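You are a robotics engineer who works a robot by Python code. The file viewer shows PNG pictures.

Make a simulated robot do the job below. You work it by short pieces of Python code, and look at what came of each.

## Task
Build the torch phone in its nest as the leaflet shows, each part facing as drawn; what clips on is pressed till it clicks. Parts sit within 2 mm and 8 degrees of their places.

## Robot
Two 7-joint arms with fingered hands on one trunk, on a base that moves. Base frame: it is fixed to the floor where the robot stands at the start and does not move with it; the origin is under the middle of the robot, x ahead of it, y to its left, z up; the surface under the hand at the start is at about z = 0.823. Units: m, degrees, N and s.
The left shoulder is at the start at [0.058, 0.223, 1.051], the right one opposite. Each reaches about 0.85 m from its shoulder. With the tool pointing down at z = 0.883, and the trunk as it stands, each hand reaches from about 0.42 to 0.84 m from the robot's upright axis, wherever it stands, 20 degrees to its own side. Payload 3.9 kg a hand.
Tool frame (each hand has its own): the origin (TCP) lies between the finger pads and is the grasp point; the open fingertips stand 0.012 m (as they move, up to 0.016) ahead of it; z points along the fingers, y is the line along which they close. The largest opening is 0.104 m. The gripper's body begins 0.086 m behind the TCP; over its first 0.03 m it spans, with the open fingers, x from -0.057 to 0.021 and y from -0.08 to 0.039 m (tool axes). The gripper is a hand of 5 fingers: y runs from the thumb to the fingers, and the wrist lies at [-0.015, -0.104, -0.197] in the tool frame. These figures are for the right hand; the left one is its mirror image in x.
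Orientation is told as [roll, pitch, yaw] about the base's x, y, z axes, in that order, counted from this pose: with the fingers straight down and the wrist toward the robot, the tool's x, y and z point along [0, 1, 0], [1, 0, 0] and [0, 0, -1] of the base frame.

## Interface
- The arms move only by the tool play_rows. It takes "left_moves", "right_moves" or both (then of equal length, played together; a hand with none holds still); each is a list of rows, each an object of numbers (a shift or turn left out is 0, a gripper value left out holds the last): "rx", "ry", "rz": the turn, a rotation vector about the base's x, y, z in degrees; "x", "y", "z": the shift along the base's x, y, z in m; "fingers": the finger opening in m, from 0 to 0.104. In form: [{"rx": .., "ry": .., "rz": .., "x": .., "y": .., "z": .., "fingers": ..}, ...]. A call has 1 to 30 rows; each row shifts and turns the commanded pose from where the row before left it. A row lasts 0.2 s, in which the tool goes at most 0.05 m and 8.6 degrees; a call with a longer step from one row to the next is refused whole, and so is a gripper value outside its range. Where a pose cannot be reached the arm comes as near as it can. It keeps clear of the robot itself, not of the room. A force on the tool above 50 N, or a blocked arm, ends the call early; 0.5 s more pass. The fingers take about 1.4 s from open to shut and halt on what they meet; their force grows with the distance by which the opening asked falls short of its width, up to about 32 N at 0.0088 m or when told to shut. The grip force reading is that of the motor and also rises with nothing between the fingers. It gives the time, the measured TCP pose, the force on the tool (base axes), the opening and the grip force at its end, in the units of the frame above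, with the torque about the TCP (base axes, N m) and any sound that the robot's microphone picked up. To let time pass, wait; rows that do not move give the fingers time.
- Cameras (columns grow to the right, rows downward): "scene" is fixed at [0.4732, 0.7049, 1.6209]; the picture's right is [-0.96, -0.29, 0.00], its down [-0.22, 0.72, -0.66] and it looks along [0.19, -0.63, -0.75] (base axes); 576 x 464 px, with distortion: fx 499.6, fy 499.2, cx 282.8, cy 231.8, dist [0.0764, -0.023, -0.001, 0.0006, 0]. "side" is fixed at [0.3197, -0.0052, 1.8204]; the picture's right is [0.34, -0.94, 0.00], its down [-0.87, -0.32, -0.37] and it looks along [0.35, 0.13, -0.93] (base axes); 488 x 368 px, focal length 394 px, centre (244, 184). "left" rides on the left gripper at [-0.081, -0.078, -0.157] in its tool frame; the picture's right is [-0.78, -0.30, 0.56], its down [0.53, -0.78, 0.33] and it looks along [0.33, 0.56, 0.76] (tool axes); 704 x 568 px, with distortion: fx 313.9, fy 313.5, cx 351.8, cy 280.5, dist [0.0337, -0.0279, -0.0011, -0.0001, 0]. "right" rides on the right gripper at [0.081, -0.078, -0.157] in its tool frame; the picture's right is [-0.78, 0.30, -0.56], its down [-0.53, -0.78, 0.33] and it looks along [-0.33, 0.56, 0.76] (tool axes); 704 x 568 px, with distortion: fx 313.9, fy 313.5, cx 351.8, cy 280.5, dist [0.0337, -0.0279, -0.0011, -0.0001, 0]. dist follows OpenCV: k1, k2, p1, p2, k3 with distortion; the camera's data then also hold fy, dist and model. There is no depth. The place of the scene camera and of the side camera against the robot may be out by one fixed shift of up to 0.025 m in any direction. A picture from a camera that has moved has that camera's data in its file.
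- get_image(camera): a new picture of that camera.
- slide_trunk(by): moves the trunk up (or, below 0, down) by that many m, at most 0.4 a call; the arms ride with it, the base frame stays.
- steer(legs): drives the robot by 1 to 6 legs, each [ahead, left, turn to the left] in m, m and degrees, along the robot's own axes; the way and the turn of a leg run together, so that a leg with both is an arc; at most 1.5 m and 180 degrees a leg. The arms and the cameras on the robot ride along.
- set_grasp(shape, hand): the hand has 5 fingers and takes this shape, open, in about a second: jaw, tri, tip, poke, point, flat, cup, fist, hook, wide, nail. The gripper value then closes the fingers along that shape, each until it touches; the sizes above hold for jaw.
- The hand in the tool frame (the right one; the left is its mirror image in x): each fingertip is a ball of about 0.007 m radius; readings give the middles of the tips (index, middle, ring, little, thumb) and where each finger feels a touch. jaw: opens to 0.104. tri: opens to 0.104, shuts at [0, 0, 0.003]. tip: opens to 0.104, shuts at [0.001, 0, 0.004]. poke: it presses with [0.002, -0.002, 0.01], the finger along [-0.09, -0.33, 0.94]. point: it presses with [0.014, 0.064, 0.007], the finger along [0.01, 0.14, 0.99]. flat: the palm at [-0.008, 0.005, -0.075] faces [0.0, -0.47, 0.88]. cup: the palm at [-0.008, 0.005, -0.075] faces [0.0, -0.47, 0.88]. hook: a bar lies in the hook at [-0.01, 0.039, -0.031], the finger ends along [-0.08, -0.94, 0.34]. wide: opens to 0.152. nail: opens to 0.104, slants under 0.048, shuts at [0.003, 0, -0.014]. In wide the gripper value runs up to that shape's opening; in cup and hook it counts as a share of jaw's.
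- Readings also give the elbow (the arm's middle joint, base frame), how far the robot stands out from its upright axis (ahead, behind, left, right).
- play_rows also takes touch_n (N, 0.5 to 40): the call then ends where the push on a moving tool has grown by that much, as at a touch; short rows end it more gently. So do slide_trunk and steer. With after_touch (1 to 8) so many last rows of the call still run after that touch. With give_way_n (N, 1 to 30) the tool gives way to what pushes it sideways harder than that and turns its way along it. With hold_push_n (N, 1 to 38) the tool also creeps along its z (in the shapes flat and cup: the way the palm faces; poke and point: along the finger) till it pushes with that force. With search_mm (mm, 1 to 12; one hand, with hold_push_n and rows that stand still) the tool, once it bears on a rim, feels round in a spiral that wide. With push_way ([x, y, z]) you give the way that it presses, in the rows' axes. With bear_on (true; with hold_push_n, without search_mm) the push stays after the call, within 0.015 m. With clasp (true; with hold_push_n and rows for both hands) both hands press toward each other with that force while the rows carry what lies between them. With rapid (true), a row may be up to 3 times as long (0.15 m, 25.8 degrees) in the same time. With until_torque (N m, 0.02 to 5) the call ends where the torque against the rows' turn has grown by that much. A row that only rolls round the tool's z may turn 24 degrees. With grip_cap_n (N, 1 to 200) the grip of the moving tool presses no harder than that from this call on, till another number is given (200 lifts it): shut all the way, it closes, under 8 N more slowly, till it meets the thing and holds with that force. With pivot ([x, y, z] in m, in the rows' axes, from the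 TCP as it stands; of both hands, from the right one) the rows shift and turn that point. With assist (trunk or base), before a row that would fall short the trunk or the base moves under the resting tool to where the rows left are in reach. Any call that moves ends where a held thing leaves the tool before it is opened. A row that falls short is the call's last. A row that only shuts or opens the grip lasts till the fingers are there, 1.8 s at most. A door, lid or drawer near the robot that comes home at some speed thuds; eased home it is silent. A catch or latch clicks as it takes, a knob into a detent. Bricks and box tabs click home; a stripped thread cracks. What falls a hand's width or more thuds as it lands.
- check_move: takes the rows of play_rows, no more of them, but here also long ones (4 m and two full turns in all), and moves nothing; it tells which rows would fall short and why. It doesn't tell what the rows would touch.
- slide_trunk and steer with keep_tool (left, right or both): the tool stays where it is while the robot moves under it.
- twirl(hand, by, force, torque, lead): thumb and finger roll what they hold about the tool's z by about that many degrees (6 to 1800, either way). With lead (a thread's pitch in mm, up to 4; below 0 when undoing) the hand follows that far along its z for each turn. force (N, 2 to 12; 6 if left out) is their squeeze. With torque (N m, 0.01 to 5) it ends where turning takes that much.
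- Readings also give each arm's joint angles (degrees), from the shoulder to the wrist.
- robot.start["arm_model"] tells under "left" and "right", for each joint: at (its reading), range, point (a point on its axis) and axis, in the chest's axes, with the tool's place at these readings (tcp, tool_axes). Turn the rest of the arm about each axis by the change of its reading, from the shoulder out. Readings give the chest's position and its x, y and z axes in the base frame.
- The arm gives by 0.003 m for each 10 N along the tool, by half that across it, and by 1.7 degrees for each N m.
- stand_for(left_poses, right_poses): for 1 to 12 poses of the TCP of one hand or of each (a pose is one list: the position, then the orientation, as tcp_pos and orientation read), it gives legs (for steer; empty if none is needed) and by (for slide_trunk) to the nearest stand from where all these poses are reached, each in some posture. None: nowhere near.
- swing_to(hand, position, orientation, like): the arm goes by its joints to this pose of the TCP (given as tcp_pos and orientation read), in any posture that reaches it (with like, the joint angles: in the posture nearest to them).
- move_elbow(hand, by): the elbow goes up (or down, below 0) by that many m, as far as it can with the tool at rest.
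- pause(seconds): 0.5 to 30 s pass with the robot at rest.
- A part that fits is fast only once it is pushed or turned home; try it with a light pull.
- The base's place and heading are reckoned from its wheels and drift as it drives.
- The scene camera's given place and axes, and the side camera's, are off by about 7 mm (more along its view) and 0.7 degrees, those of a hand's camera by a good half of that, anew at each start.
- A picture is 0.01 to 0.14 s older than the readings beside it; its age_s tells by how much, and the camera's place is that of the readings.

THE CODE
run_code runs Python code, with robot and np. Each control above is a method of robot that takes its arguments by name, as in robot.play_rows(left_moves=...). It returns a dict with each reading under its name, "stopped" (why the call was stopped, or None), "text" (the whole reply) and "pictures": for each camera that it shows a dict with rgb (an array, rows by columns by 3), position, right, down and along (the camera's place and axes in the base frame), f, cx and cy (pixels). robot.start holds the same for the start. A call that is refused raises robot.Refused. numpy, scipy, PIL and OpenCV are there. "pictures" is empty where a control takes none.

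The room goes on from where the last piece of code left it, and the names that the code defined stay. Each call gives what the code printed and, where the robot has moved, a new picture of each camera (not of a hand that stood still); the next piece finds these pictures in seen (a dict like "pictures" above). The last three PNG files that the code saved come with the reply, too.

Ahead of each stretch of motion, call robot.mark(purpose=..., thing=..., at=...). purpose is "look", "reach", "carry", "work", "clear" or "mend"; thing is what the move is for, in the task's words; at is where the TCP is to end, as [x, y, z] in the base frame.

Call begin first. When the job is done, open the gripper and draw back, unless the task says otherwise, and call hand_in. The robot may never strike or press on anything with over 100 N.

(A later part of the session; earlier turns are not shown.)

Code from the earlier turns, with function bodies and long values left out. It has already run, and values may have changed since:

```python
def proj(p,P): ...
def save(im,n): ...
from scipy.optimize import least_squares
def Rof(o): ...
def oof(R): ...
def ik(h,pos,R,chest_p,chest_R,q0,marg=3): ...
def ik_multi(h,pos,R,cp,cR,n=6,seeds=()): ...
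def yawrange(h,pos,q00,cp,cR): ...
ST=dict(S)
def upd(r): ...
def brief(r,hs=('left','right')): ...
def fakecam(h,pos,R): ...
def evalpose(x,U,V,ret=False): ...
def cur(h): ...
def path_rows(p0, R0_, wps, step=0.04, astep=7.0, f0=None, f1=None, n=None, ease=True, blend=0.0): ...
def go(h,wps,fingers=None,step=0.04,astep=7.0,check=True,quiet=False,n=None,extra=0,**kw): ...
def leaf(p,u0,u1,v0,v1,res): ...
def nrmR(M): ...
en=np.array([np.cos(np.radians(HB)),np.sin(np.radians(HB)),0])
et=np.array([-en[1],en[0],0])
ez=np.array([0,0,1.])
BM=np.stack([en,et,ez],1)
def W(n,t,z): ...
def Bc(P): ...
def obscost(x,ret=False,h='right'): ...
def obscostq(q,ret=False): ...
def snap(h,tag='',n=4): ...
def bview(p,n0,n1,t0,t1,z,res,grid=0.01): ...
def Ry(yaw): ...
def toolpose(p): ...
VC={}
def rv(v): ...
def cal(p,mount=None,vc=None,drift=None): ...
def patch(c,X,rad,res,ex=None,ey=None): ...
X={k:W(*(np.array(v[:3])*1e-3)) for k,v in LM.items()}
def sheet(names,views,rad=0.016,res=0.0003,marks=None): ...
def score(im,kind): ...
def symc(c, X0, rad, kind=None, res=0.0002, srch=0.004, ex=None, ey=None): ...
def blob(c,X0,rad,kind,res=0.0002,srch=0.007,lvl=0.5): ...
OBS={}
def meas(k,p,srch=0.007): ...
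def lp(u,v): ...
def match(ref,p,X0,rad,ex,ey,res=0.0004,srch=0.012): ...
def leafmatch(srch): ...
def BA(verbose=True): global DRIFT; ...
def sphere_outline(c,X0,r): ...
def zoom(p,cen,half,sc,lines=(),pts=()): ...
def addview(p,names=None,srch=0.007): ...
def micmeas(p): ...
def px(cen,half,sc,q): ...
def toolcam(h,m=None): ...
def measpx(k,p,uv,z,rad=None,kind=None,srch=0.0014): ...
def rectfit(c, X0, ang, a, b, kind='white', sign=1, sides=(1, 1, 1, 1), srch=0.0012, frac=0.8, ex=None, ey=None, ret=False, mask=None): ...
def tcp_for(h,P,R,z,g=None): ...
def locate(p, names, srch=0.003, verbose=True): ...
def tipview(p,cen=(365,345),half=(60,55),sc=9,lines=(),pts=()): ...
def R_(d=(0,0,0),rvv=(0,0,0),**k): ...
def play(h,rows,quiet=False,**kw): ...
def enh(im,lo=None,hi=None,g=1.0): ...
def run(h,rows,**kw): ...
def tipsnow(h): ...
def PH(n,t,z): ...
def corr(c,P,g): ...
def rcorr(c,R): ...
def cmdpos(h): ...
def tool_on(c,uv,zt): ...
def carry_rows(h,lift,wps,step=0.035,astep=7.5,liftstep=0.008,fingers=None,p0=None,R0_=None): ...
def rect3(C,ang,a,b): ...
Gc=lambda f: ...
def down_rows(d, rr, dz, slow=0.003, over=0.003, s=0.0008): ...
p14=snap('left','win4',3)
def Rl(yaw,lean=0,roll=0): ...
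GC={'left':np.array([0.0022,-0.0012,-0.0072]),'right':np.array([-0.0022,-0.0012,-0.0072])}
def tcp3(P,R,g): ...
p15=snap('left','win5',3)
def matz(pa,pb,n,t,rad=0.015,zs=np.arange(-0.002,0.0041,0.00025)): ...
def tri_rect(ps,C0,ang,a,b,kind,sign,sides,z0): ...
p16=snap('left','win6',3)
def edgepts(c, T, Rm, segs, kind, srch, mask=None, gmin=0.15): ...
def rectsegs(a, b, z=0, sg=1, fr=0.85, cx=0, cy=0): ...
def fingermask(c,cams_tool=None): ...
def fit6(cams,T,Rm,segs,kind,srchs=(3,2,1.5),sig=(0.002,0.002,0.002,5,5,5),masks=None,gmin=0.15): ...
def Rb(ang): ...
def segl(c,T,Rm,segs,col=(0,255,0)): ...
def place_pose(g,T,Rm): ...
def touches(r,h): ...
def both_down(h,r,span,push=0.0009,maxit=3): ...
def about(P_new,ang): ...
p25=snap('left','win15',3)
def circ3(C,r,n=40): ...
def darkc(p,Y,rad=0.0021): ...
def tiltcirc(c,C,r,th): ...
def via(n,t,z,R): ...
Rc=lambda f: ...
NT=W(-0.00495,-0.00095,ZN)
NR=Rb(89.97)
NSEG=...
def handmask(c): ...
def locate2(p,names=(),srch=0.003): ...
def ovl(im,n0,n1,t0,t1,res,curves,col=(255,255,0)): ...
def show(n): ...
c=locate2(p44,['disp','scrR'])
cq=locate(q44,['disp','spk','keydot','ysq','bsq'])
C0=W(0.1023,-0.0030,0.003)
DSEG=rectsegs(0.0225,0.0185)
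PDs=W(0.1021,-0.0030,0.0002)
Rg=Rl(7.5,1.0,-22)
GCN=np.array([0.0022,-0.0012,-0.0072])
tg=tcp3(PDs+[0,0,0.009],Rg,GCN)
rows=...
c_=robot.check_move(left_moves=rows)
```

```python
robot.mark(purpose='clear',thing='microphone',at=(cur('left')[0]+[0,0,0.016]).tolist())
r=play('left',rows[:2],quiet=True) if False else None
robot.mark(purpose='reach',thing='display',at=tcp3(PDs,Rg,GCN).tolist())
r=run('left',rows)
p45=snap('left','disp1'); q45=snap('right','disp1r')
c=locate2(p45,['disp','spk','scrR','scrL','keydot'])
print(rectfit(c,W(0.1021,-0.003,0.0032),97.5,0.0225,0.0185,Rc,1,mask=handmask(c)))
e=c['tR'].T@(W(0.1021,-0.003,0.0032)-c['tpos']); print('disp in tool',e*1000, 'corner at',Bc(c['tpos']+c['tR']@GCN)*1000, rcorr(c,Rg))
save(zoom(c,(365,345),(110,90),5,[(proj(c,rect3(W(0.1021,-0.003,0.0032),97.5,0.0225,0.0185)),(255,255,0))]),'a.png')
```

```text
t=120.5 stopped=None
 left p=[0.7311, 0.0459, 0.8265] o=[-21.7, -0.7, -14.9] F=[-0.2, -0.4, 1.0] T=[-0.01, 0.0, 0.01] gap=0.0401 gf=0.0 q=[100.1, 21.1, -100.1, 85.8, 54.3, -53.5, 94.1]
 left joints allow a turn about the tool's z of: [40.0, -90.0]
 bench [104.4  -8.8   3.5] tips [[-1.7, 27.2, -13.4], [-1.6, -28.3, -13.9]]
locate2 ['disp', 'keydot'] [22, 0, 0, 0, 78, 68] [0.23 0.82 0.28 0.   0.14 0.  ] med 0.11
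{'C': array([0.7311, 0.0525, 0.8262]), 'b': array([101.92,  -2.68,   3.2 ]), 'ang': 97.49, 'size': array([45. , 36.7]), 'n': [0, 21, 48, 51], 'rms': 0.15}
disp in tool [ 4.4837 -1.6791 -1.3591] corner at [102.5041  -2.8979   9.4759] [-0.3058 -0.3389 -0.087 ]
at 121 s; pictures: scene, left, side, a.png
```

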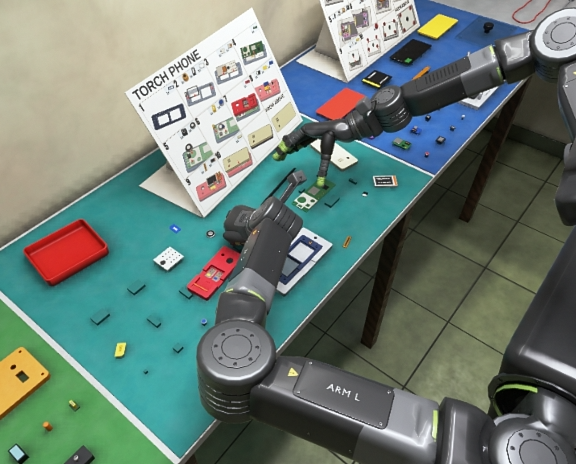

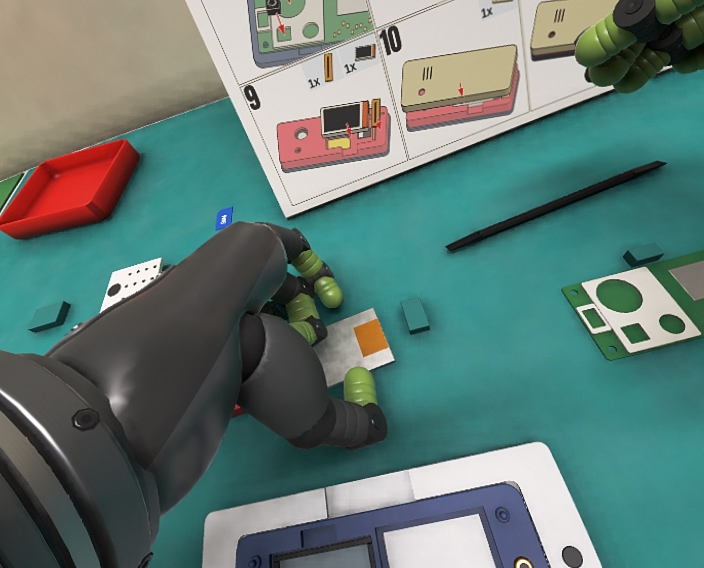

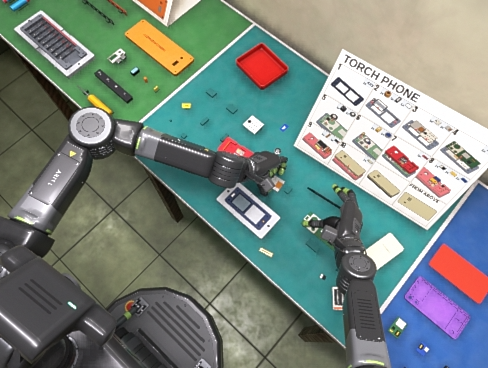

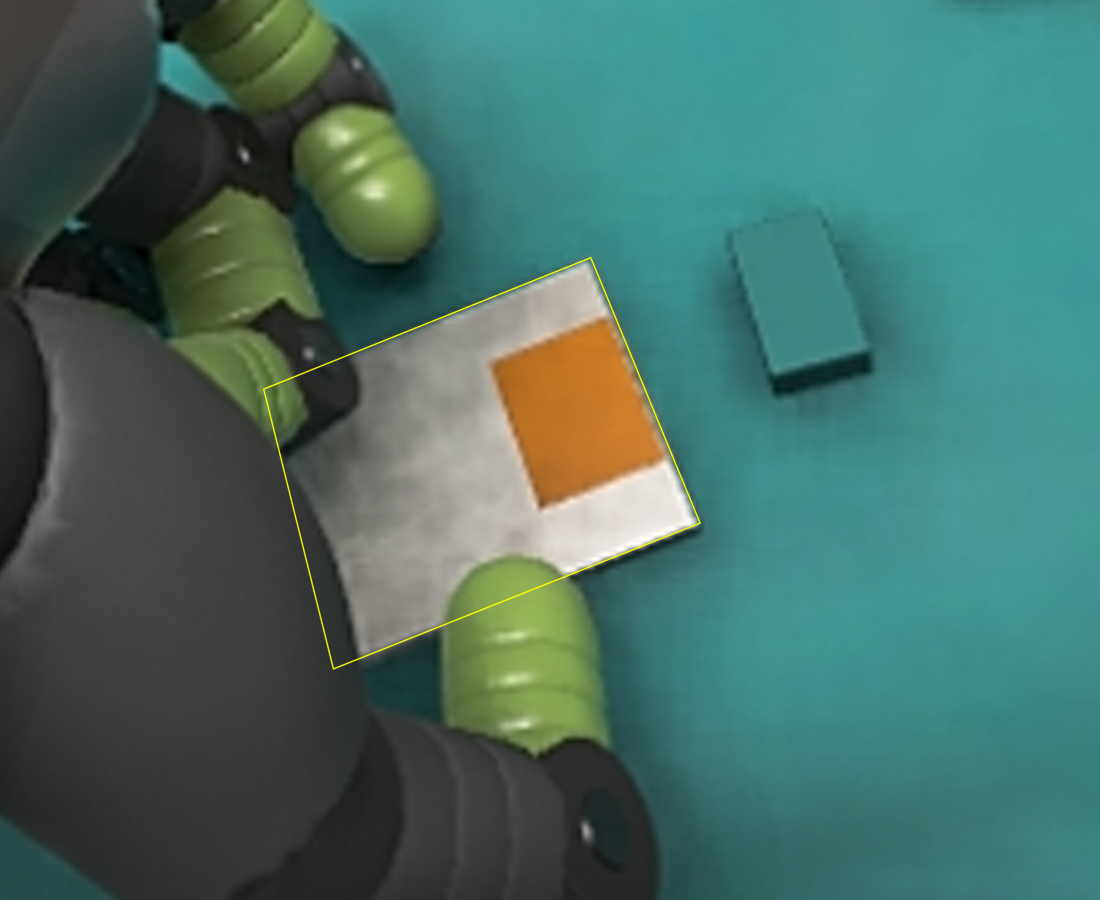

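```python
d=PDs-(c['tpos']+c['tR']@GCN); d[2]=0
r=play('left',down_rows(d,rcorr(c,Rg),0.0093,slow=0.002,over=0.002),touch_n=1.5)
print(touches(r,'left'))
print(cmdpos('left'),cur('left')[0])
```

```text
t=122.0 stopped=stopped in row 5 (left hand): the force on the tool changed by as much as was asked; the commanded pose now lies on the row's line, as far along as the tool got
 left p=[0.7306, 0.0466, 0.8168] o=[-21.8, -1.3, -15.0] F=[-0.5, 0.4, 0.1] T=[-0.04, 0.0, -0.03] gap=0.0402 gf=0.0 q=[99.1, 21.1, -100.3, 86.1, 52.2, -53.1, 95.2]
 left_touch: [-, -, -, -, [0.0025, -0.031, -0.0074]] | left joints allow a turn about the tool's z of: [40.0, -90.0] | stopped in row 5 (left hand): the force on the tool changed by as much as was asked; the commanded pose now lies on the row's line, as far along as the tool got
 bench [103.7  -8.4  -6.2] tips [[-1.7, 27.2, -13.4], [-0.8, -27.9, -15.2]]
[None, None, None, None, [0.0025, -0.031, -0.0074]]
(array([0.7304, 0.0463, 0.8177]), array([0.0005, 0.0003, 0.0003])) [0.7306 0.0466 0.8168]
at 122 s; pictures: scene, left, side
```

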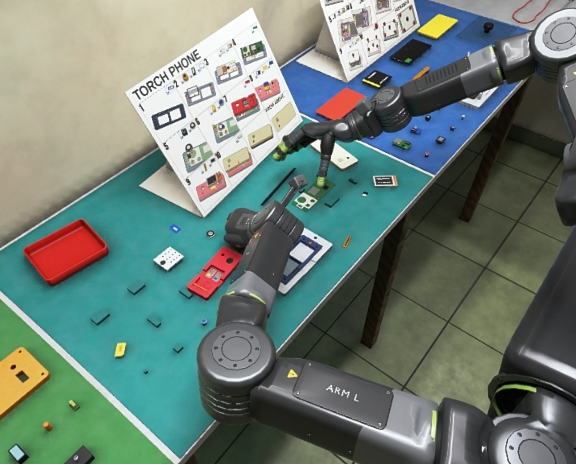

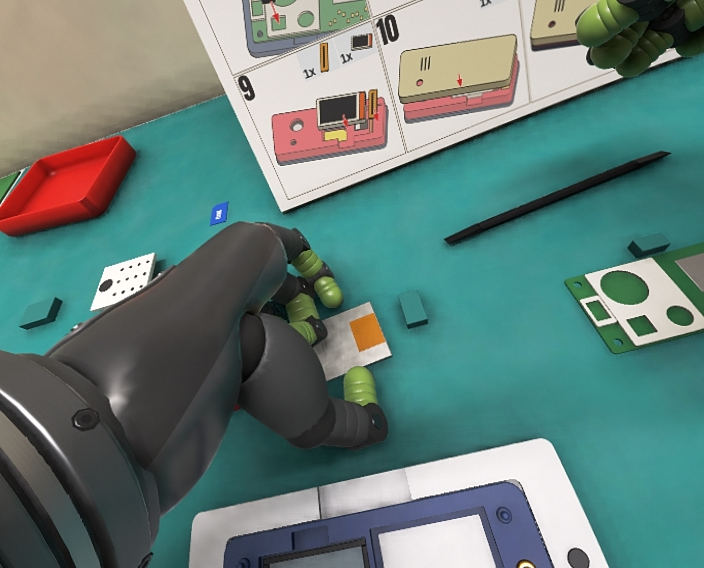

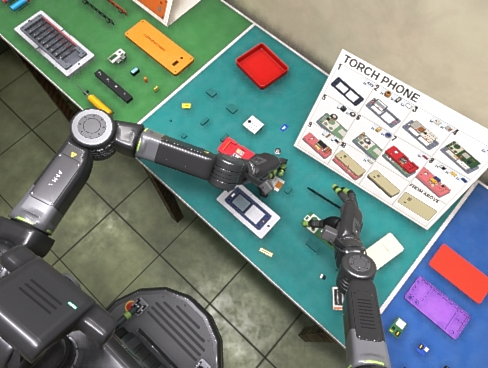

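```python
r=play('left',[R_([0,0,0.0007]),R_(fingers=0.0)],grip_cap_n=2.5)
print(touches(r,'left'))
p46=snap('left','disp2'); c=locate2(p46,['spk','keydot'])
print(rectfit(c,W(0.1021,-0.003,0.0032),97.5,0.0225,0.0185,Rc,1,mask=handmask(c),srch=0.002))
for t_ in touches(r,'left'):
    if t_: print((Bc(c['tpos']+c['tR']@np.array(t_))*1000).round(1))
save(zoom(c,(365,345),(80,70),6,[(proj(c,rect3(W(0.1021,-0.003,0.0032),97.5,0.0225,0.0185)),(255,255,0))]),'a.png')
```

```text
t=123.3 stopped=None
 left p=[0.731, 0.0465, 0.8203] o=[-21.9, -1.4, -15.0] F=[0.5, -0.3, 1.4] T=[0.01, -0.01, 0.03] gap=0.0316 gf=2.5 q=[99.1, 21.1, -100.2, 86.1, 52.2, -53.2, 95.2]
 left_touch: [[0.0031, 0.0177, -0.007], -, -, -, [0.0024, -0.0202, -0.007]] | left joints allow a turn about the tool's z of: [40.0, -90.0]
 bench [104.1  -8.3  -2.7] tips [[-2.4, 21.8, -13.1], [-1.7, -25.9, -15.3]]
[[0.0031, 0.0177, -0.007], None, None, None, [0.0024, -0.0202, -0.007]]
locate2 ['keydot'] [0, 0, 0, 0, 81, 70] [-0.3  -0.27 -0.26 -0.02  0.02 -0.  ] med 0.08
{'C': array([0.7311, 0.0527, 0.8262]), 'b': array([101.83,  -2.52,   3.2 ]), 'ang': 97.17, 'size': array([45.  , 36.79]), 'n': [0, 20, 49, 23], 'rms': 0.09}
[120.8  -0.7   2.5]
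[83.3 -6.4  1.8]
at 123 s; pictures: scene, left, side, a.png
```

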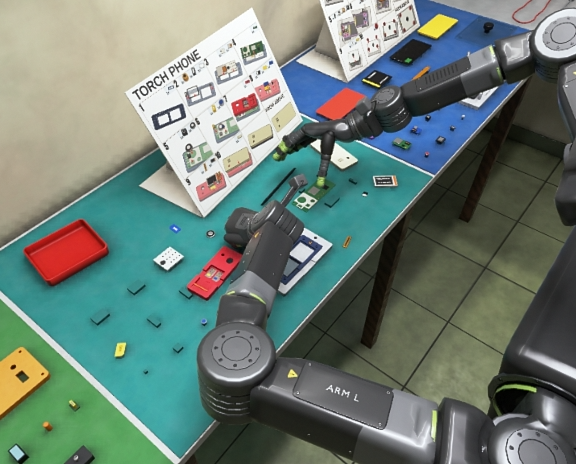

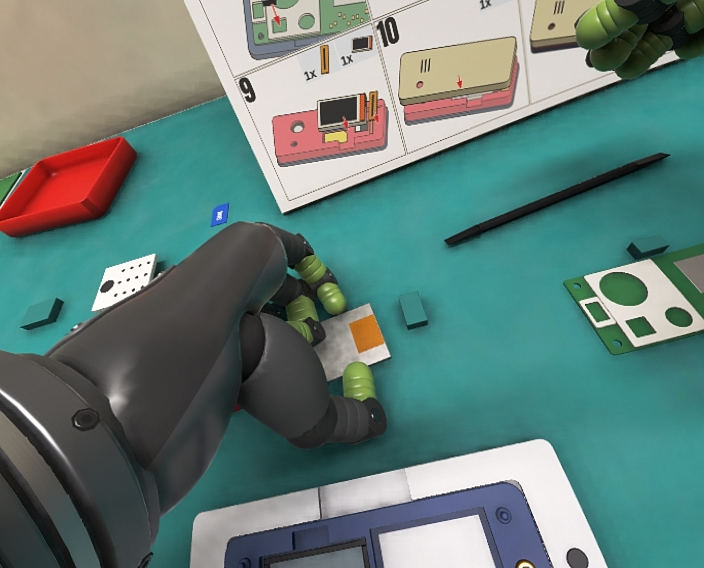

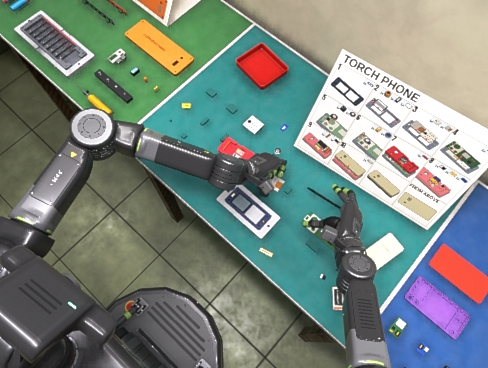

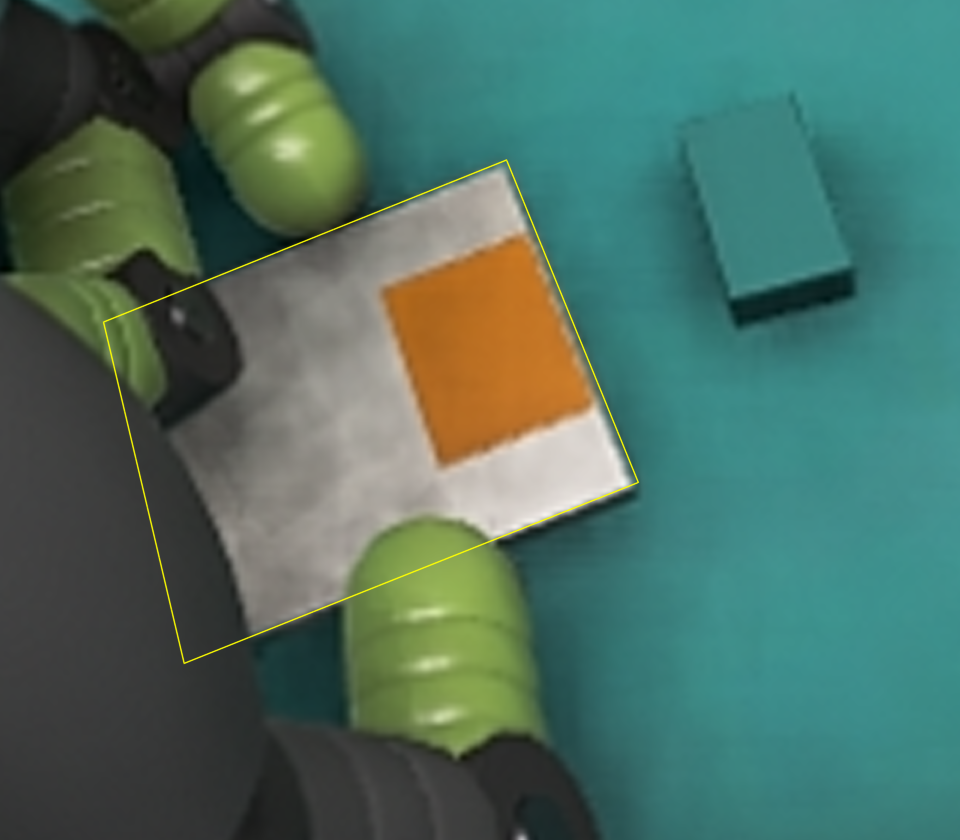

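```python
print(Bc(c['tpos'])*1000, Bc(p46['tp'][0])*1000, cmdpos('left'), oof(c['tR']))
r_=robot.get_image(camera='left'); print(r_.keys()); print(r_['text'][:1500])
print(ST['chest position'])
```

```text
[104.1308  -8.4918  -3.298 ] [104.3013  -8.1307  -3.0355] (array([0.7303, 0.046 , 0.8186]), array([0.0003, 0.0003, 0.0003])) [-21.8785  -1.3938 -14.9521]
dict_keys(['stopped', 'text', 'taken', 'pictures'])
taken
[0.1648, 0.2868, 1.0607]
at 123 s; pictures: scene, side
```

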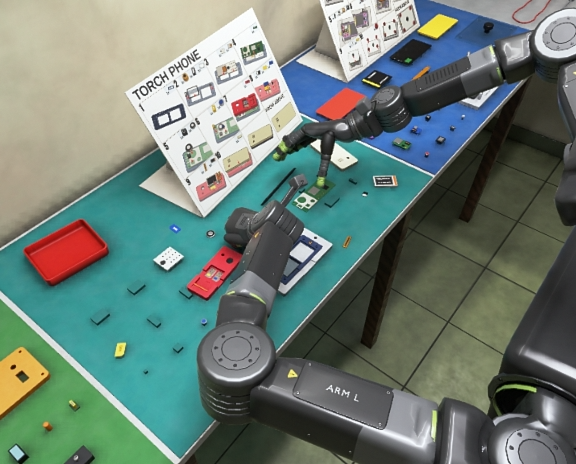

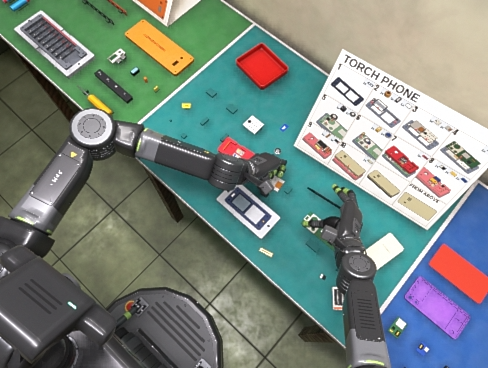

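```python
VC[p46['id']]=VC[p46['id']]+np.array([0,0,-0.0011,0,0,0]); c=cal(p46)
f=rectfit(c,W(0.1021,-0.003,0.0032),97.5,0.0225,0.0185,Rc,1,mask=handmask(c),srch=0.002); print(f)
gD=(c['tR'].T@(f['C']-c['tpos']),c['tR'].T@Rb(f['ang'])); print(gD[0]*1000)
PDISP=W(-0.0050,0.0228,0.0132)
tp,tR=place_pose(gD,PDISP+[0,0,0.0040],Rb(90.1))
pc_=c['tpos']
rows=carry_rows('left',0.016,[(tp,tR)],p0=pc_,R0_=c['tR'],step=0.04)
print(len(rows),Bc(tp)*1000)
robot.mark(purpose='carry',thing='display',at=(tp-[0,0,0.004]).tolist())
r=run('left',rows)
p47=snap('left','disp3',n=3); q47=snap('right','disp3r',n=3); c=locate2(p47,['spk','keydot','scrR','scrL'])
Tn=c['tpos']+c['tR']@gD[0]; Rn=c['tR']@gD[1]; print(Bc(Tn)*1000)
save(zoom(c,(365,345),(110,90),5,segl(c,Tn,Rn,DSEG)+[(proj(c,rect3(W(-0.005,0.0228,0.0121),90.1,0.023,0.019)),(255,255,0))]),'a.png')
```

```text
{'C': array([0.7306, 0.0528, 0.8262]), 'b': array([101.31,  -2.59,   3.2 ]), 'ang': 97.19, 'size': array([45.  , 36.55]), 'n': [0, 20, 48, 21], 'rms': 0.09}
[ 2.921  -1.8394 -9.4113]
6 [-2.9256 16.5988  9.602 ]
t=125.2 stopped=None
 left p=[0.6405, 0.1104, 0.8331] o=[-22.2, -1.2, -22.1] F=[-0.5, -0.2, 0.3] T=[-0.01, 0.02, 0.01] gap=0.0307 gf=2.2 q=[101.2, 34.3, -100.6, 112.7, 47.7, -57.5, 100.4]
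 left_touch: [[0.0029, 0.0174, -0.0083], -, -, -, [0.0019, -0.0207, -0.007]] | left joints allow a turn about the tool's z of: [40.0, -110.0]
 bench [-4.  16.1 10.1] tips [[-2.4, 21.8, -13.1], [-1.4, -26.1, -14.1]]
locate2 ['spk', 'keydot', 'scrR'] [2, 5, 66, 72, 51, 0] [ 0.49 -0.13  0.08 -0.01  0.07 -0.02] med 0.08
[-4.4882 23.609  17.8498]
at 125 s; pictures: scene, left, side, a.png
```

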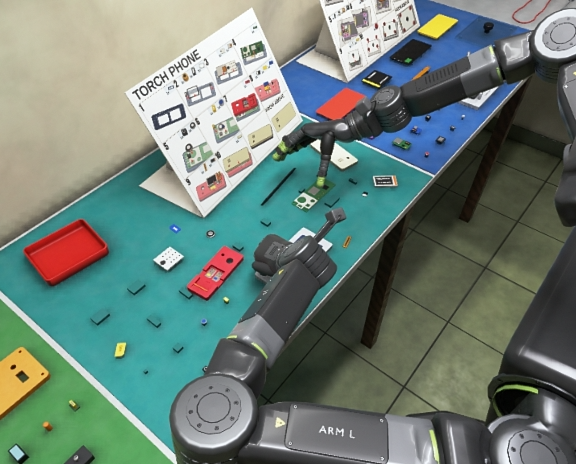

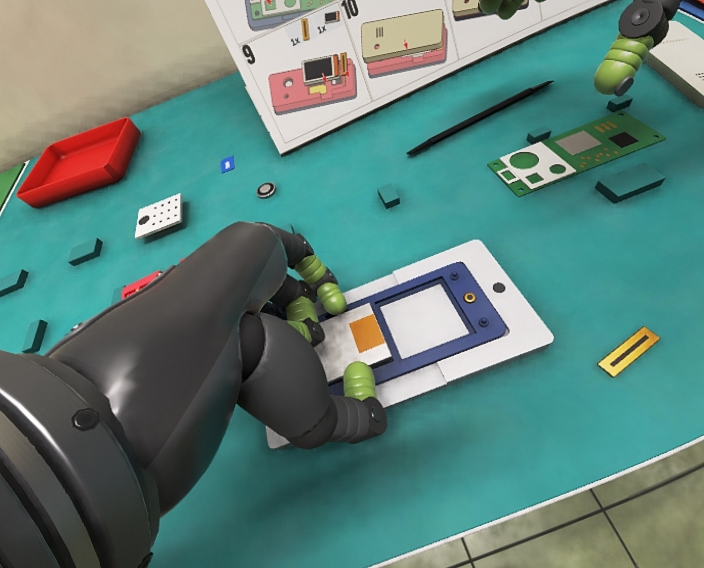

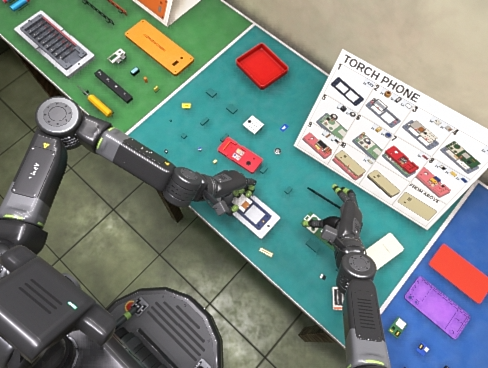

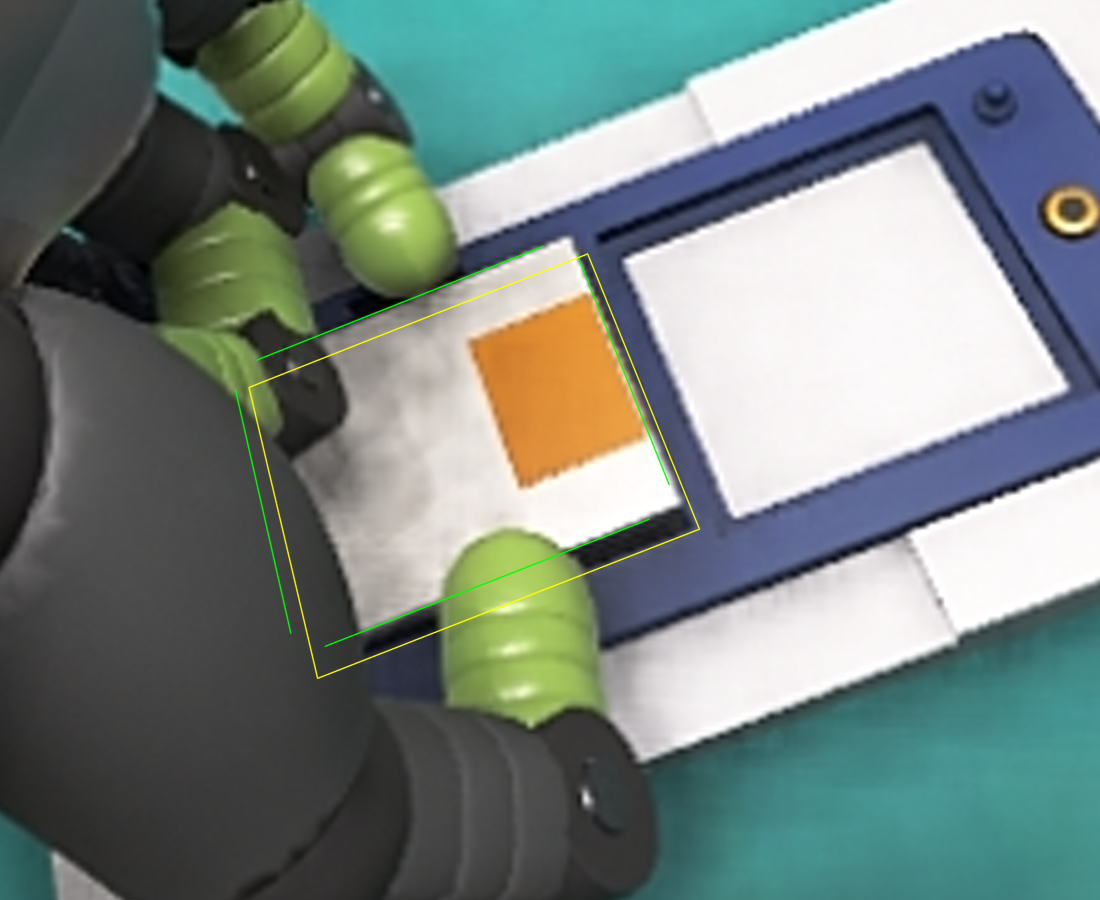

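```python
Tn2,Rn2=fit6([c],Tn,Rn,DSEG,Rc,sig=(0.002,0.002,0.0003,1,2,3),masks=[handmask(c)],gmin=1.0)
box=(-0.04,0.03,-0.07,0.05)
im=bview(c,*box,0.0121,0.0001)
ovl(im,*box,0.0001,[rect3(W(-0.005,0.0228,0.0121),90.1,0.023,0.019),rect3(W(-0.005,-0.025,0.0121),90.1,0.023,0.021)])
save(enh(im,g=0.6),'a.png')
print(rectfit(c,W(-0.005,-0.025,0.0121),90.1,0.023,0.021,Gc,-1,mask=handmask(c),srch=0.001))
```

```text
fit [-4.52 23.34 17.84] rot(n,t,z) [ 1.2 -0.2 90.9] pts [[0, 16, 32, 18]] med 0.06 sd [0.28 0.07 0.6  1.07 0.62 0.4 ]
{'C': array([0.6241, 0.0723, 0.8351]), 'b': array([ -4.59, -25.35,  12.1 ]), 'ang': 89.92, 'size': array([44.81, 41.6 ]), 'n': [55, 59, 55, 59], 'rms': 0.12}
at 125 s; pictures: a.png
```

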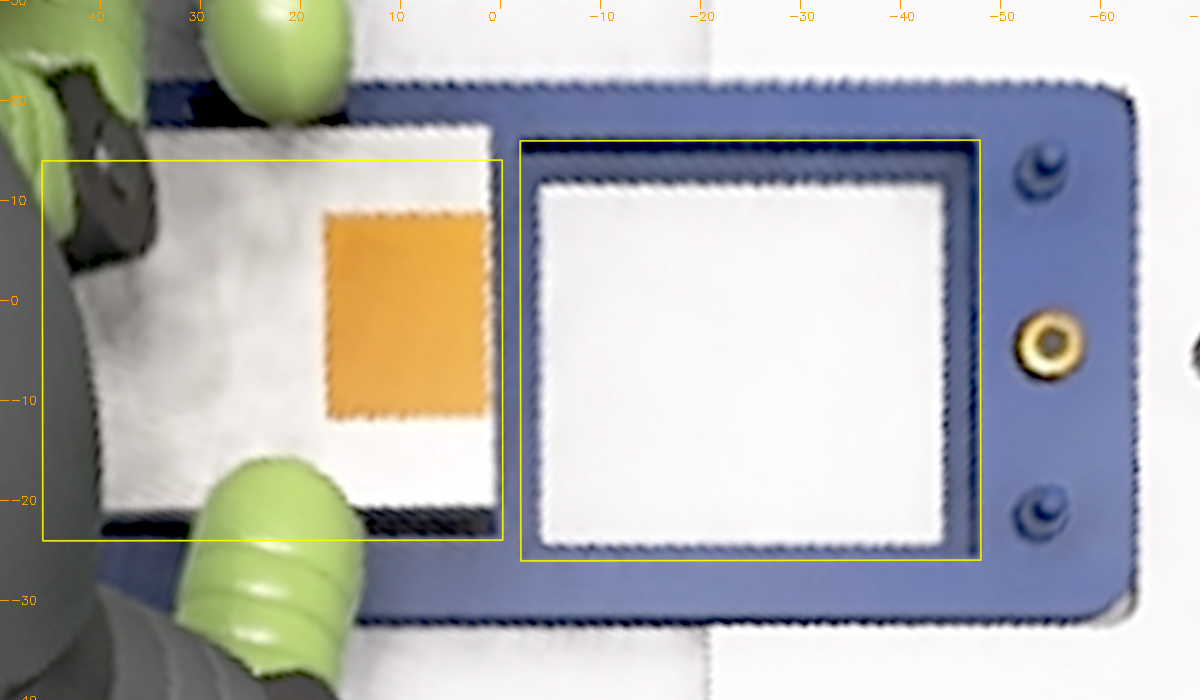

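```python
gD2=(c['tR'].T@(Tn2-c['tpos']),c['tR'].T@Rn2)
tp,tR=place_pose(gD2,W(-0.0049,0.0229,0.0178),rv(en*np.radians(0.6))@Rb(90.05))
d=tp-c['tpos']; d[2]=0; rr=rcorr(c,tR); print(d*1000,rr)
rows=[R_(d+[0,0,-0.0012],rr)]+[R_([0,0,-0.0007])]*7
r=play('left',rows,touch_n=1.5); print(touches(r,'left'))
p48=snap('left','disp4',n=3); c=locate2(p48,['spk','keydot','scrR'])
Tn=c['tpos']+c['tR']@gD2[0]; Rn=c['tR']@gD2[1]; print(Bc(Tn)*1000)
Tn2,Rn2=fit6([c],Tn,Rn,DSEG,Rc,sig=(0.002,0.002,0.0005,1,2,3),masks=[handmask(c)],gmin=1.0)
save(enh(zoom(c,(365,345),(80,70),7,segl(c,Tn2,Rn2,DSEG)),g=0.6),'a.png')
```

```text
[-0.4358 -0.2772  0.    ] [-0.1285 -1.291  -0.8129]
t=126.6 stopped=stopped in row 5 (left hand): the force on the tool changed by as much as was asked; the commanded pose now lies on the row's line, as far along as the tool got
 left p=[0.6407, 0.1114, 0.8303] o=[-21.8, -2.4, -22.7] F=[0.9, -0.6, 0.1] T=[0.01, 0.03, -0.01] gap=0.031 gf=2.7 q=[100.7, 34.3, -100.7, 113.3, 45.8, -57.8, 100.8]
 left_touch: [[0.0033, 0.0164, -0.0067], -, -, -, [0.0017, -0.0209, -0.0076]] | left joints allow a turn about the tool's z of: [360.0, -110.0] | stopped in row 5 (left hand): the force on the tool changed by as much as was asked; the commanded pose now lies on the row's line, as far along as the tool got
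 bench [-4.2 17.1  7.3] tips [[-2.4, 21.8, -13.1], [-1.6, -24.7, -15.2]]
[[0.0033, 0.0164, -0.0067], None, None, None, [0.0017, -0.0209, -0.0076]]
locate2 ['spk', 'keydot', 'scrR'] [2, 5, 66, 72, 51, 0] [ 0.23 -0.5   0.31 -0.    0.05  0.03] med 0.08
[-5.8988 22.4505 15.9806]
 fit [-5.73 22.44 15.97] rot(n,t,z) [ 0.4  1.2 90.5] pts [[0, 16, 32, 18]] med 0.07 sd [0.48 0.08 0.98 1.19 0.79 0.47]
at 127 s; pictures: scene, side, a.png
```

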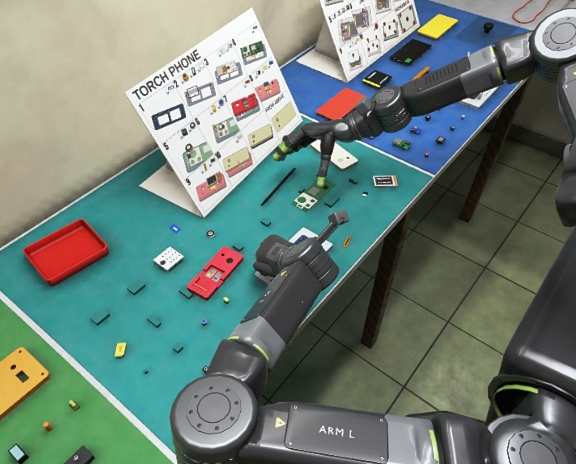

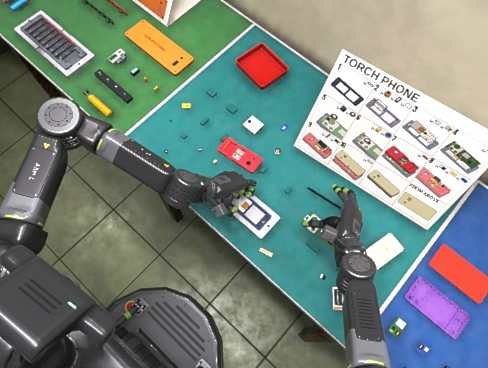

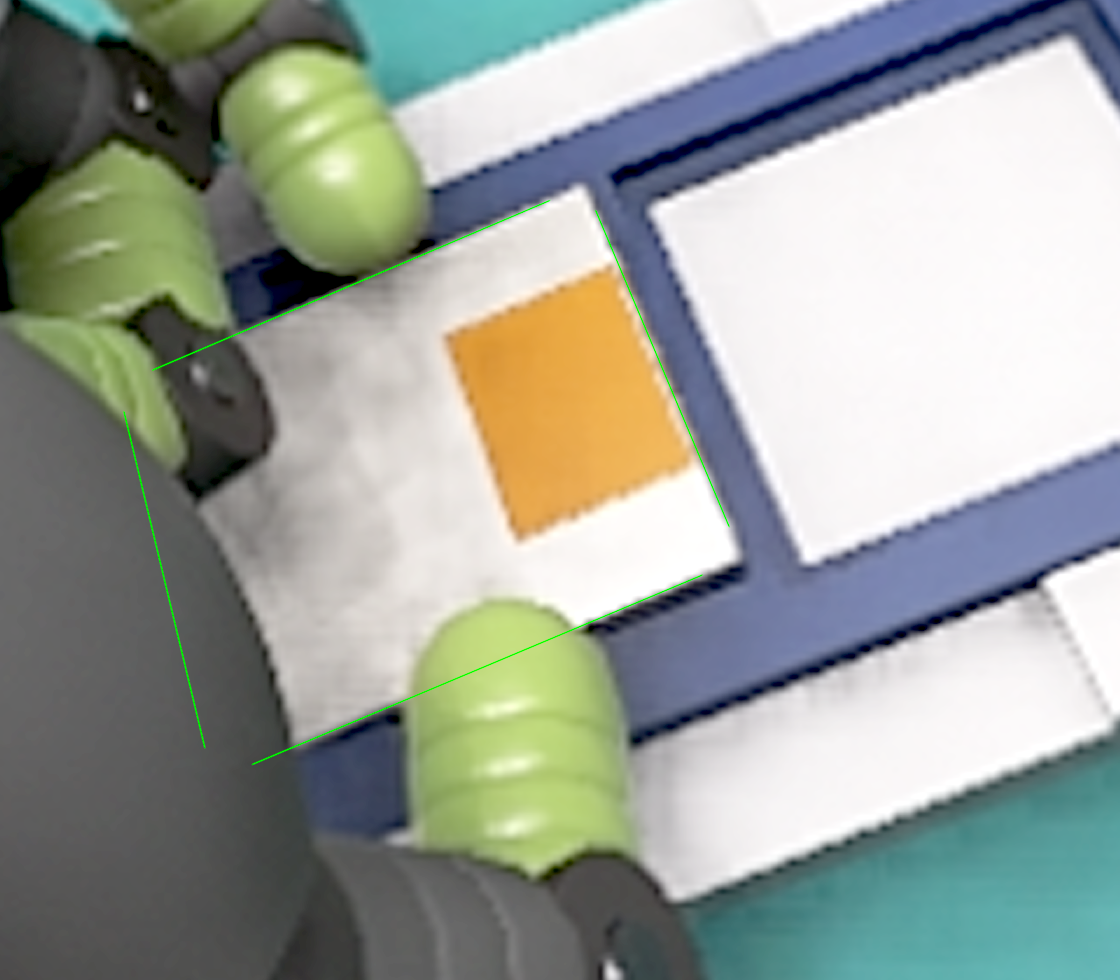

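```python
def locate3(p,names=(),srch=0.003,sp=0.0009,sr=0.1,extra=None):
    c=locate(p,names,srch,verbose=False); ob={k:OBS[(k,p['id'])] for k in names if (k,p['id']) in OBS}; sv=np.r_[[sp]*3,[np.radians(sr)]*3]; m=handmask(c)
    for s in (2.5,1.5):
        E=edgepts(c,NT,NR,NSEG,Rc,s,m,gmin=1.2)
        if E: Pb=NT+np.array([e[0] for e in E])@NR.T; U=np.array([e[1] for e in E]); N=np.array([e[2] for e in E])
        def f(v):
            cc=cal(p,vc=v); return np.r_[v/sv,np.ravel([(proj(cc,X[k])-ob[k])/0.15 for k in ob]),((proj(cc,Pb)-U)*N).sum(1)/0.6 if E else []]
        o=least_squares(f,VC[p['id']],x_scale=1e-3,loss='soft_l1',f_scale=2.5); VC[p['id']]=o.x; c=cal(p)
    sd_=np.sqrt(np.diag(np.linalg.pinv(o.jac.T@o.jac)))
    print('locate3',list(ob),len(E),(VC[p['id']]*np.r_[[1000]*3,[57.3]*3]).round(2),'sd',(sd_[:3]*1000).round(2),'lm res',(o.fun[6:6+2*len(ob)]*0.15).round(1),'tcp',(Bc(c['tpos'])*1000).round(2))
    return c
for p in (p47,p48):
    c=locate3(p,['spk','keydot','scrR'])
    Tn=c['tpos']+c['tR']@gD2[0]; Rn=c['tR']@gD2[1]
    Tn2,Rn2=fit6([c],Tn,Rn,DSEG,Rc,sig=(0.002,0.002,0.0002,1,2,3),masks=[handmask(c)],gmin=1.0)
print(Bc(cmdpos('left')[0])*1000)
q48=snap('right','d4r'); cq=locate(q48,['spk','keydot','ysq','bsq','scrR'])
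uv=proj(cq,Tn2); print(uv); save(enh(zoom(cq,uv,(60,45),8,segl(cq,Tn2,Rn2,DSEG)),g=0.7),'a.png')
```

```text
locate3 ['spk', 'keydot', 'scrR'] 196 [ 0.49 -0.1   0.13 -0.01  0.09 -0.03] sd [0.04 0.09 0.16] lm res [ 0.1  0.   0.  -0.  -0.1  0.2] tcp [-2.46 17.39 10.32]
 fit [-4.53 23.37 17.88] rot(n,t,z) [ 1.3 -0.3 90.9] pts [[0, 16, 32, 18]] med 0.06 sd [0.2  0.07 0.4  0.99 0.54 0.37]
locate3 ['spk', 'keydot', 'scrR'] 196 [ 0.23 -0.48  0.37  0.02  0.07  0.02] sd [0.04 0.09 0.16] lm res [-0.1  0.1  0.1 -0.1  0.1  0.2] tcp [-3.75 16.52  8.48]
 fit [-5.74 22.46 16.04] rot(n,t,z) [ 0.5  1.2 90.4] pts [[0, 16, 32, 18]] med 0.07 sd [0.21 0.08 0.4  1.19 0.52 0.47]
[-4.0458 15.4531  8.1893]
locate ['spk', 'keydot', 'ysq', 'bsq', 'scrR'] [ 0.54 -0.13 -0.42 -0.1   0.04 -0.05] res px [-0.   0.   0.1  0.1  0.   0.   0.   0.  -0.  -0.1]
[ 95.6176 474.6595]
at 127 s; pictures: scene, side, a.png
```

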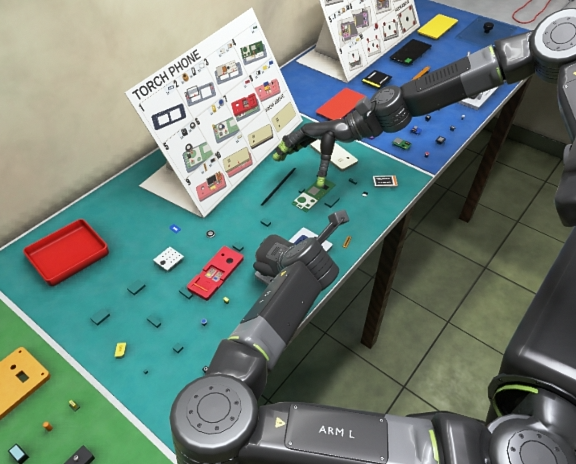

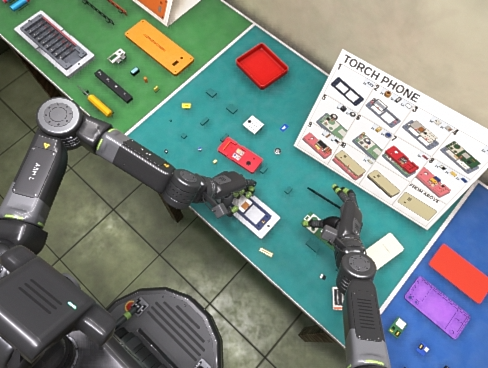

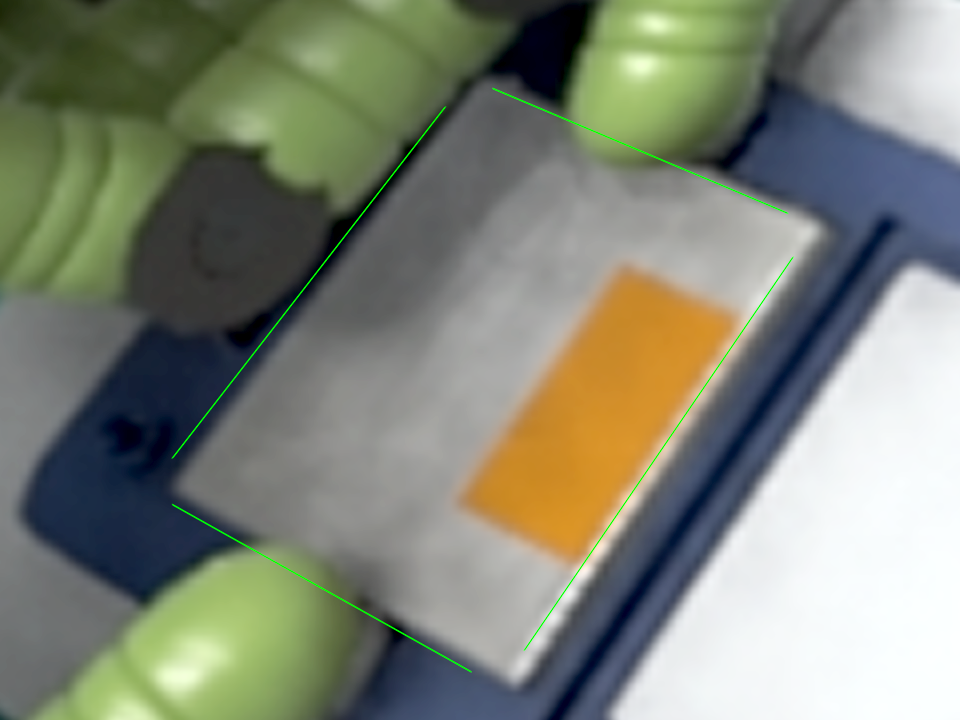

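```python
cq=locate3(q48,['spk','keydot','ysq','bsq','scrR','scrL'])
Tn2,Rn2=fit6([c,cq],Tn2,Rn2,DSEG,Rc,sig=(0.002,0.002,0.002,3,3,3),masks=[handmask(c),fingermask(cq)],gmin=1.0)
cq0=locate3(q47,['spk','keydot','ysq','bsq','scrR','scrL']); c0=cal(p47)
T0_,R0__=fit6([c0,cq0],W(-0.0045,0.0233,0.0178),Rb(90.9),DSEG,Rc,sig=(0.002,0.002,0.002,3,3,3),masks=[handmask(c0),fingermask(cq0)],gmin=1.0)
save(np.hstack([enh(zoom(cq0,uv,(55,50),8,segl(cq0,T0_,R0__,DSEG)),g=0.6),enh(zoom(cq,uv,(55,50),8,segl(cq,Tn2,Rn2,DSEG)),g=0.6)]),'a.png')
```

```text
locate3 ['spk', 'keydot', 'ysq', 'bsq', 'scrR'] 143 [ 0.66  0.1  -0.06 -0.12  0.19 -0.08] sd [0.11 0.09 0.34] lm res [ 0.1 -0.1  0.  -0.1  0.2  0.   0.2  0.   0.7 -0.2] tcp [  99.42 -147.59   93.75]
 fit [-5.28 22.46 15.06] rot(n,t,z) [-0.5  1.5 90.3] pts [[0, 16, 32, 17], [23, 16, 39, 10]] med 0.08 sd [0.07 0.07 0.11 0.23 0.4  0.21]
locate3 ['spk', 'keydot', 'ysq', 'bsq', 'scrR'] 147 [ 0.74  0.   -0.1  -0.14  0.16 -0.08] sd [0.11 0.09 0.35] lm res [ 0.  -0.1  0.1 -0.1  0.1  0.   0.2  0.   0.6 -0.2] tcp [  99.59 -147.59   93.65]
 fit [-4.09 23.38 16.94] rot(n,t,z) [ 0.2 -0.2 90.8] pts [[0, 16, 32, 17], [23, 14, 39, 10]] med 0.08 sd [0.07 0.07 0.11 0.23 0.44 0.23]
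at 127 s; pictures: a.png
```

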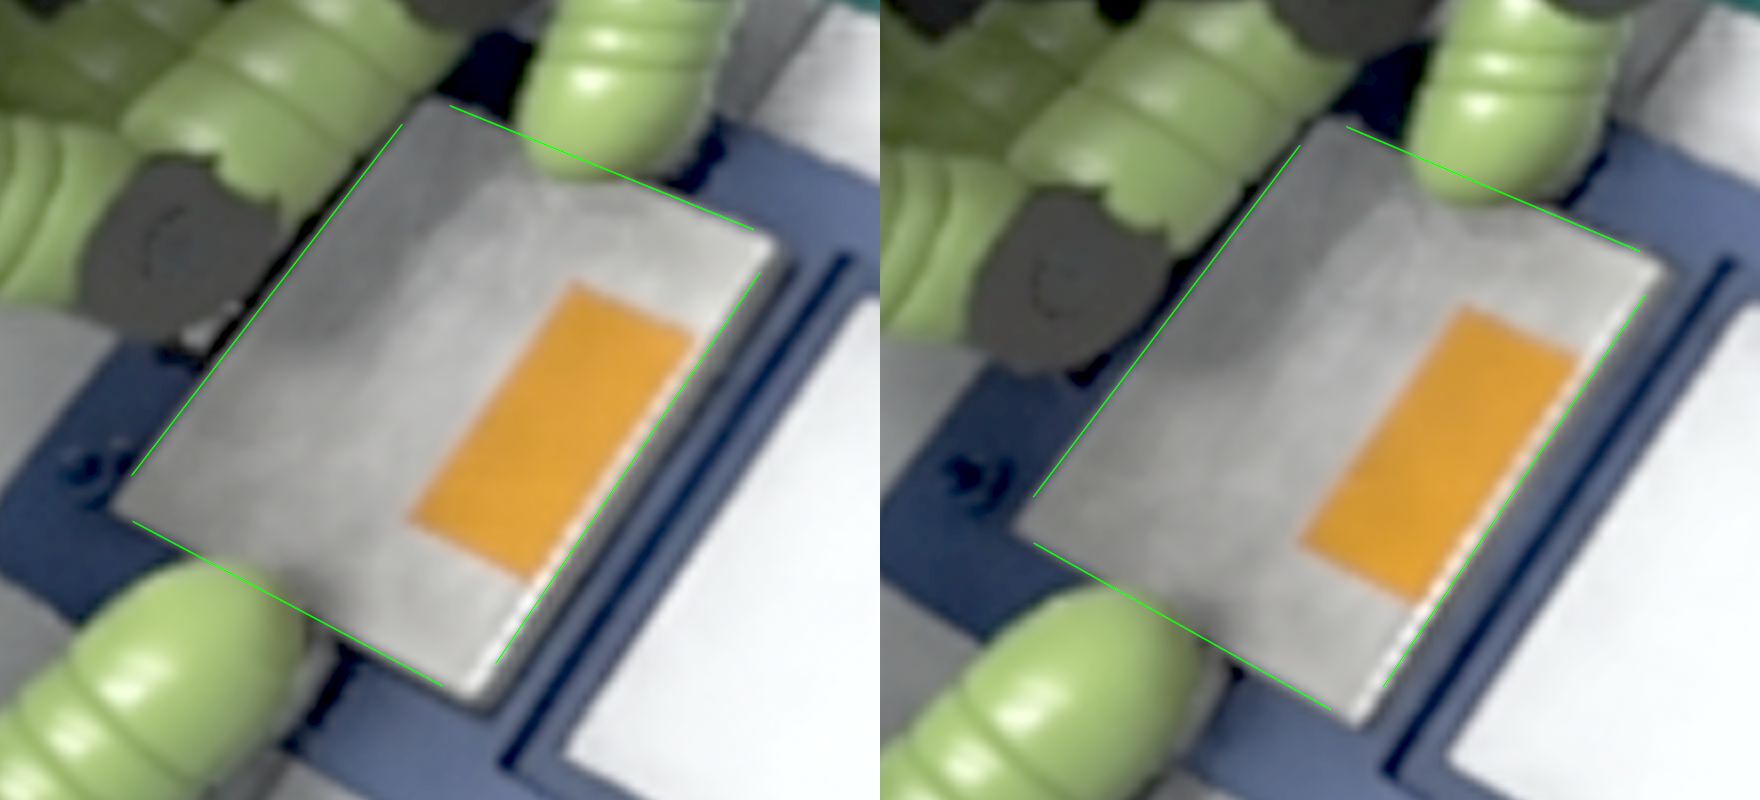

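```python
rows=[R_(en*0.0003+et*0.0004+ez*(-0.0002),-et*0.6)]+[R_([0,0,-0.0005])]*5
r=play('left',rows,touch_n=2.2); print(touches(r,'left'))
def look2(tag,lmL=('spk','keydot','scrR','scrL'),lmR=('spk','keydot','ysq','bsq','scrR','scrL')):
    p=snap('left',tag,n=3); q=snap('right',tag+'r',n=3); return locate3(p,list(lmL)),locate3(q,list(lmR))
c,cq=look2('disp5')
Tn2,Rn2=fit6([c,cq],Tn2-[0,0,0.001],Rn2,DSEG,Rc,sig=(0.002,0.002,0.002,3,3,3),masks=[handmask(c),fingermask(cq)],gmin=1.0)
save(np.hstack([enh(zoom(c,(355,345),(55,50),8,segl(c,Tn2,Rn2,DSEG)),g=0.6),enh(zoom(cq,uv,(55,50),8,segl(cq,Tn2,Rn2,DSEG)),g=0.6)]),'a.png')
```

```text
t=128.2 stopped=stopped in row 5 (left hand): the force on the tool changed by as much as was asked; the commanded pose now lies on the row's line, as far along as the tool got
 left p=[0.6405, 0.1116, 0.8318] o=[-21.7, -3.1, -22.6] F=[0.8, 0.3, 1.4] T=[-0.02, 0.0, 0.02] gap=0.031 gf=2.2 q=[100.5, 34.4, -100.7, 113.7, 44.6, -58.0, 101.2]
 left_touch: [[0.0032, 0.0167, -0.0073], -, -, -, [0.0021, -0.0219, -0.0071]] | left joints allow a turn about the tool's z of: [360.0, -110.0] | stopped in row 5 (left hand): the force on the tool changed by as much as was asked; the commanded pose now lies on the row's line, as far along as the tool got
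 bench [-4.4 17.2  8.8] tips [[-2.4, 21.8, -13.1], [-1.6, -24.7, -15.2]]
[[0.0032, 0.0167, -0.0073], None, None, None, [0.0021, -0.0219, -0.0071]]
locate3 ['spk', 'keydot', 'scrR'] 196 [ 0.44  0.29 -0.54  0.02  0.09 -0.04] sd [0.04 0.09 0.16] lm res [-0.1  0.1  0.1 -0.1  0.1  0.2] tcp [-3.32 16.94  8.52]
locate3 ['spk', 'keydot', 'ysq', 'bsq', 'scrR'] 144 [ 0.66  0.07 -0.14 -0.12  0.19 -0.07] sd [0.11 0.09 0.34] lm res [ 0.  -0.1  0.1 -0.1  0.1  0.   0.2  0.1  0.6 -0.2] tcp [  99.41 -147.56   93.67]
 fit [-4.86 22.77 15.2 ] rot(n,t,z) [-1.   0.9 90.6] pts [[0, 16, 32, 17], [23, 16, 39, 9]] med 0.1 sd [0.07 0.07 0.11 0.25 0.43 0.23]
at 128 s; pictures: scene, side, a.png
```

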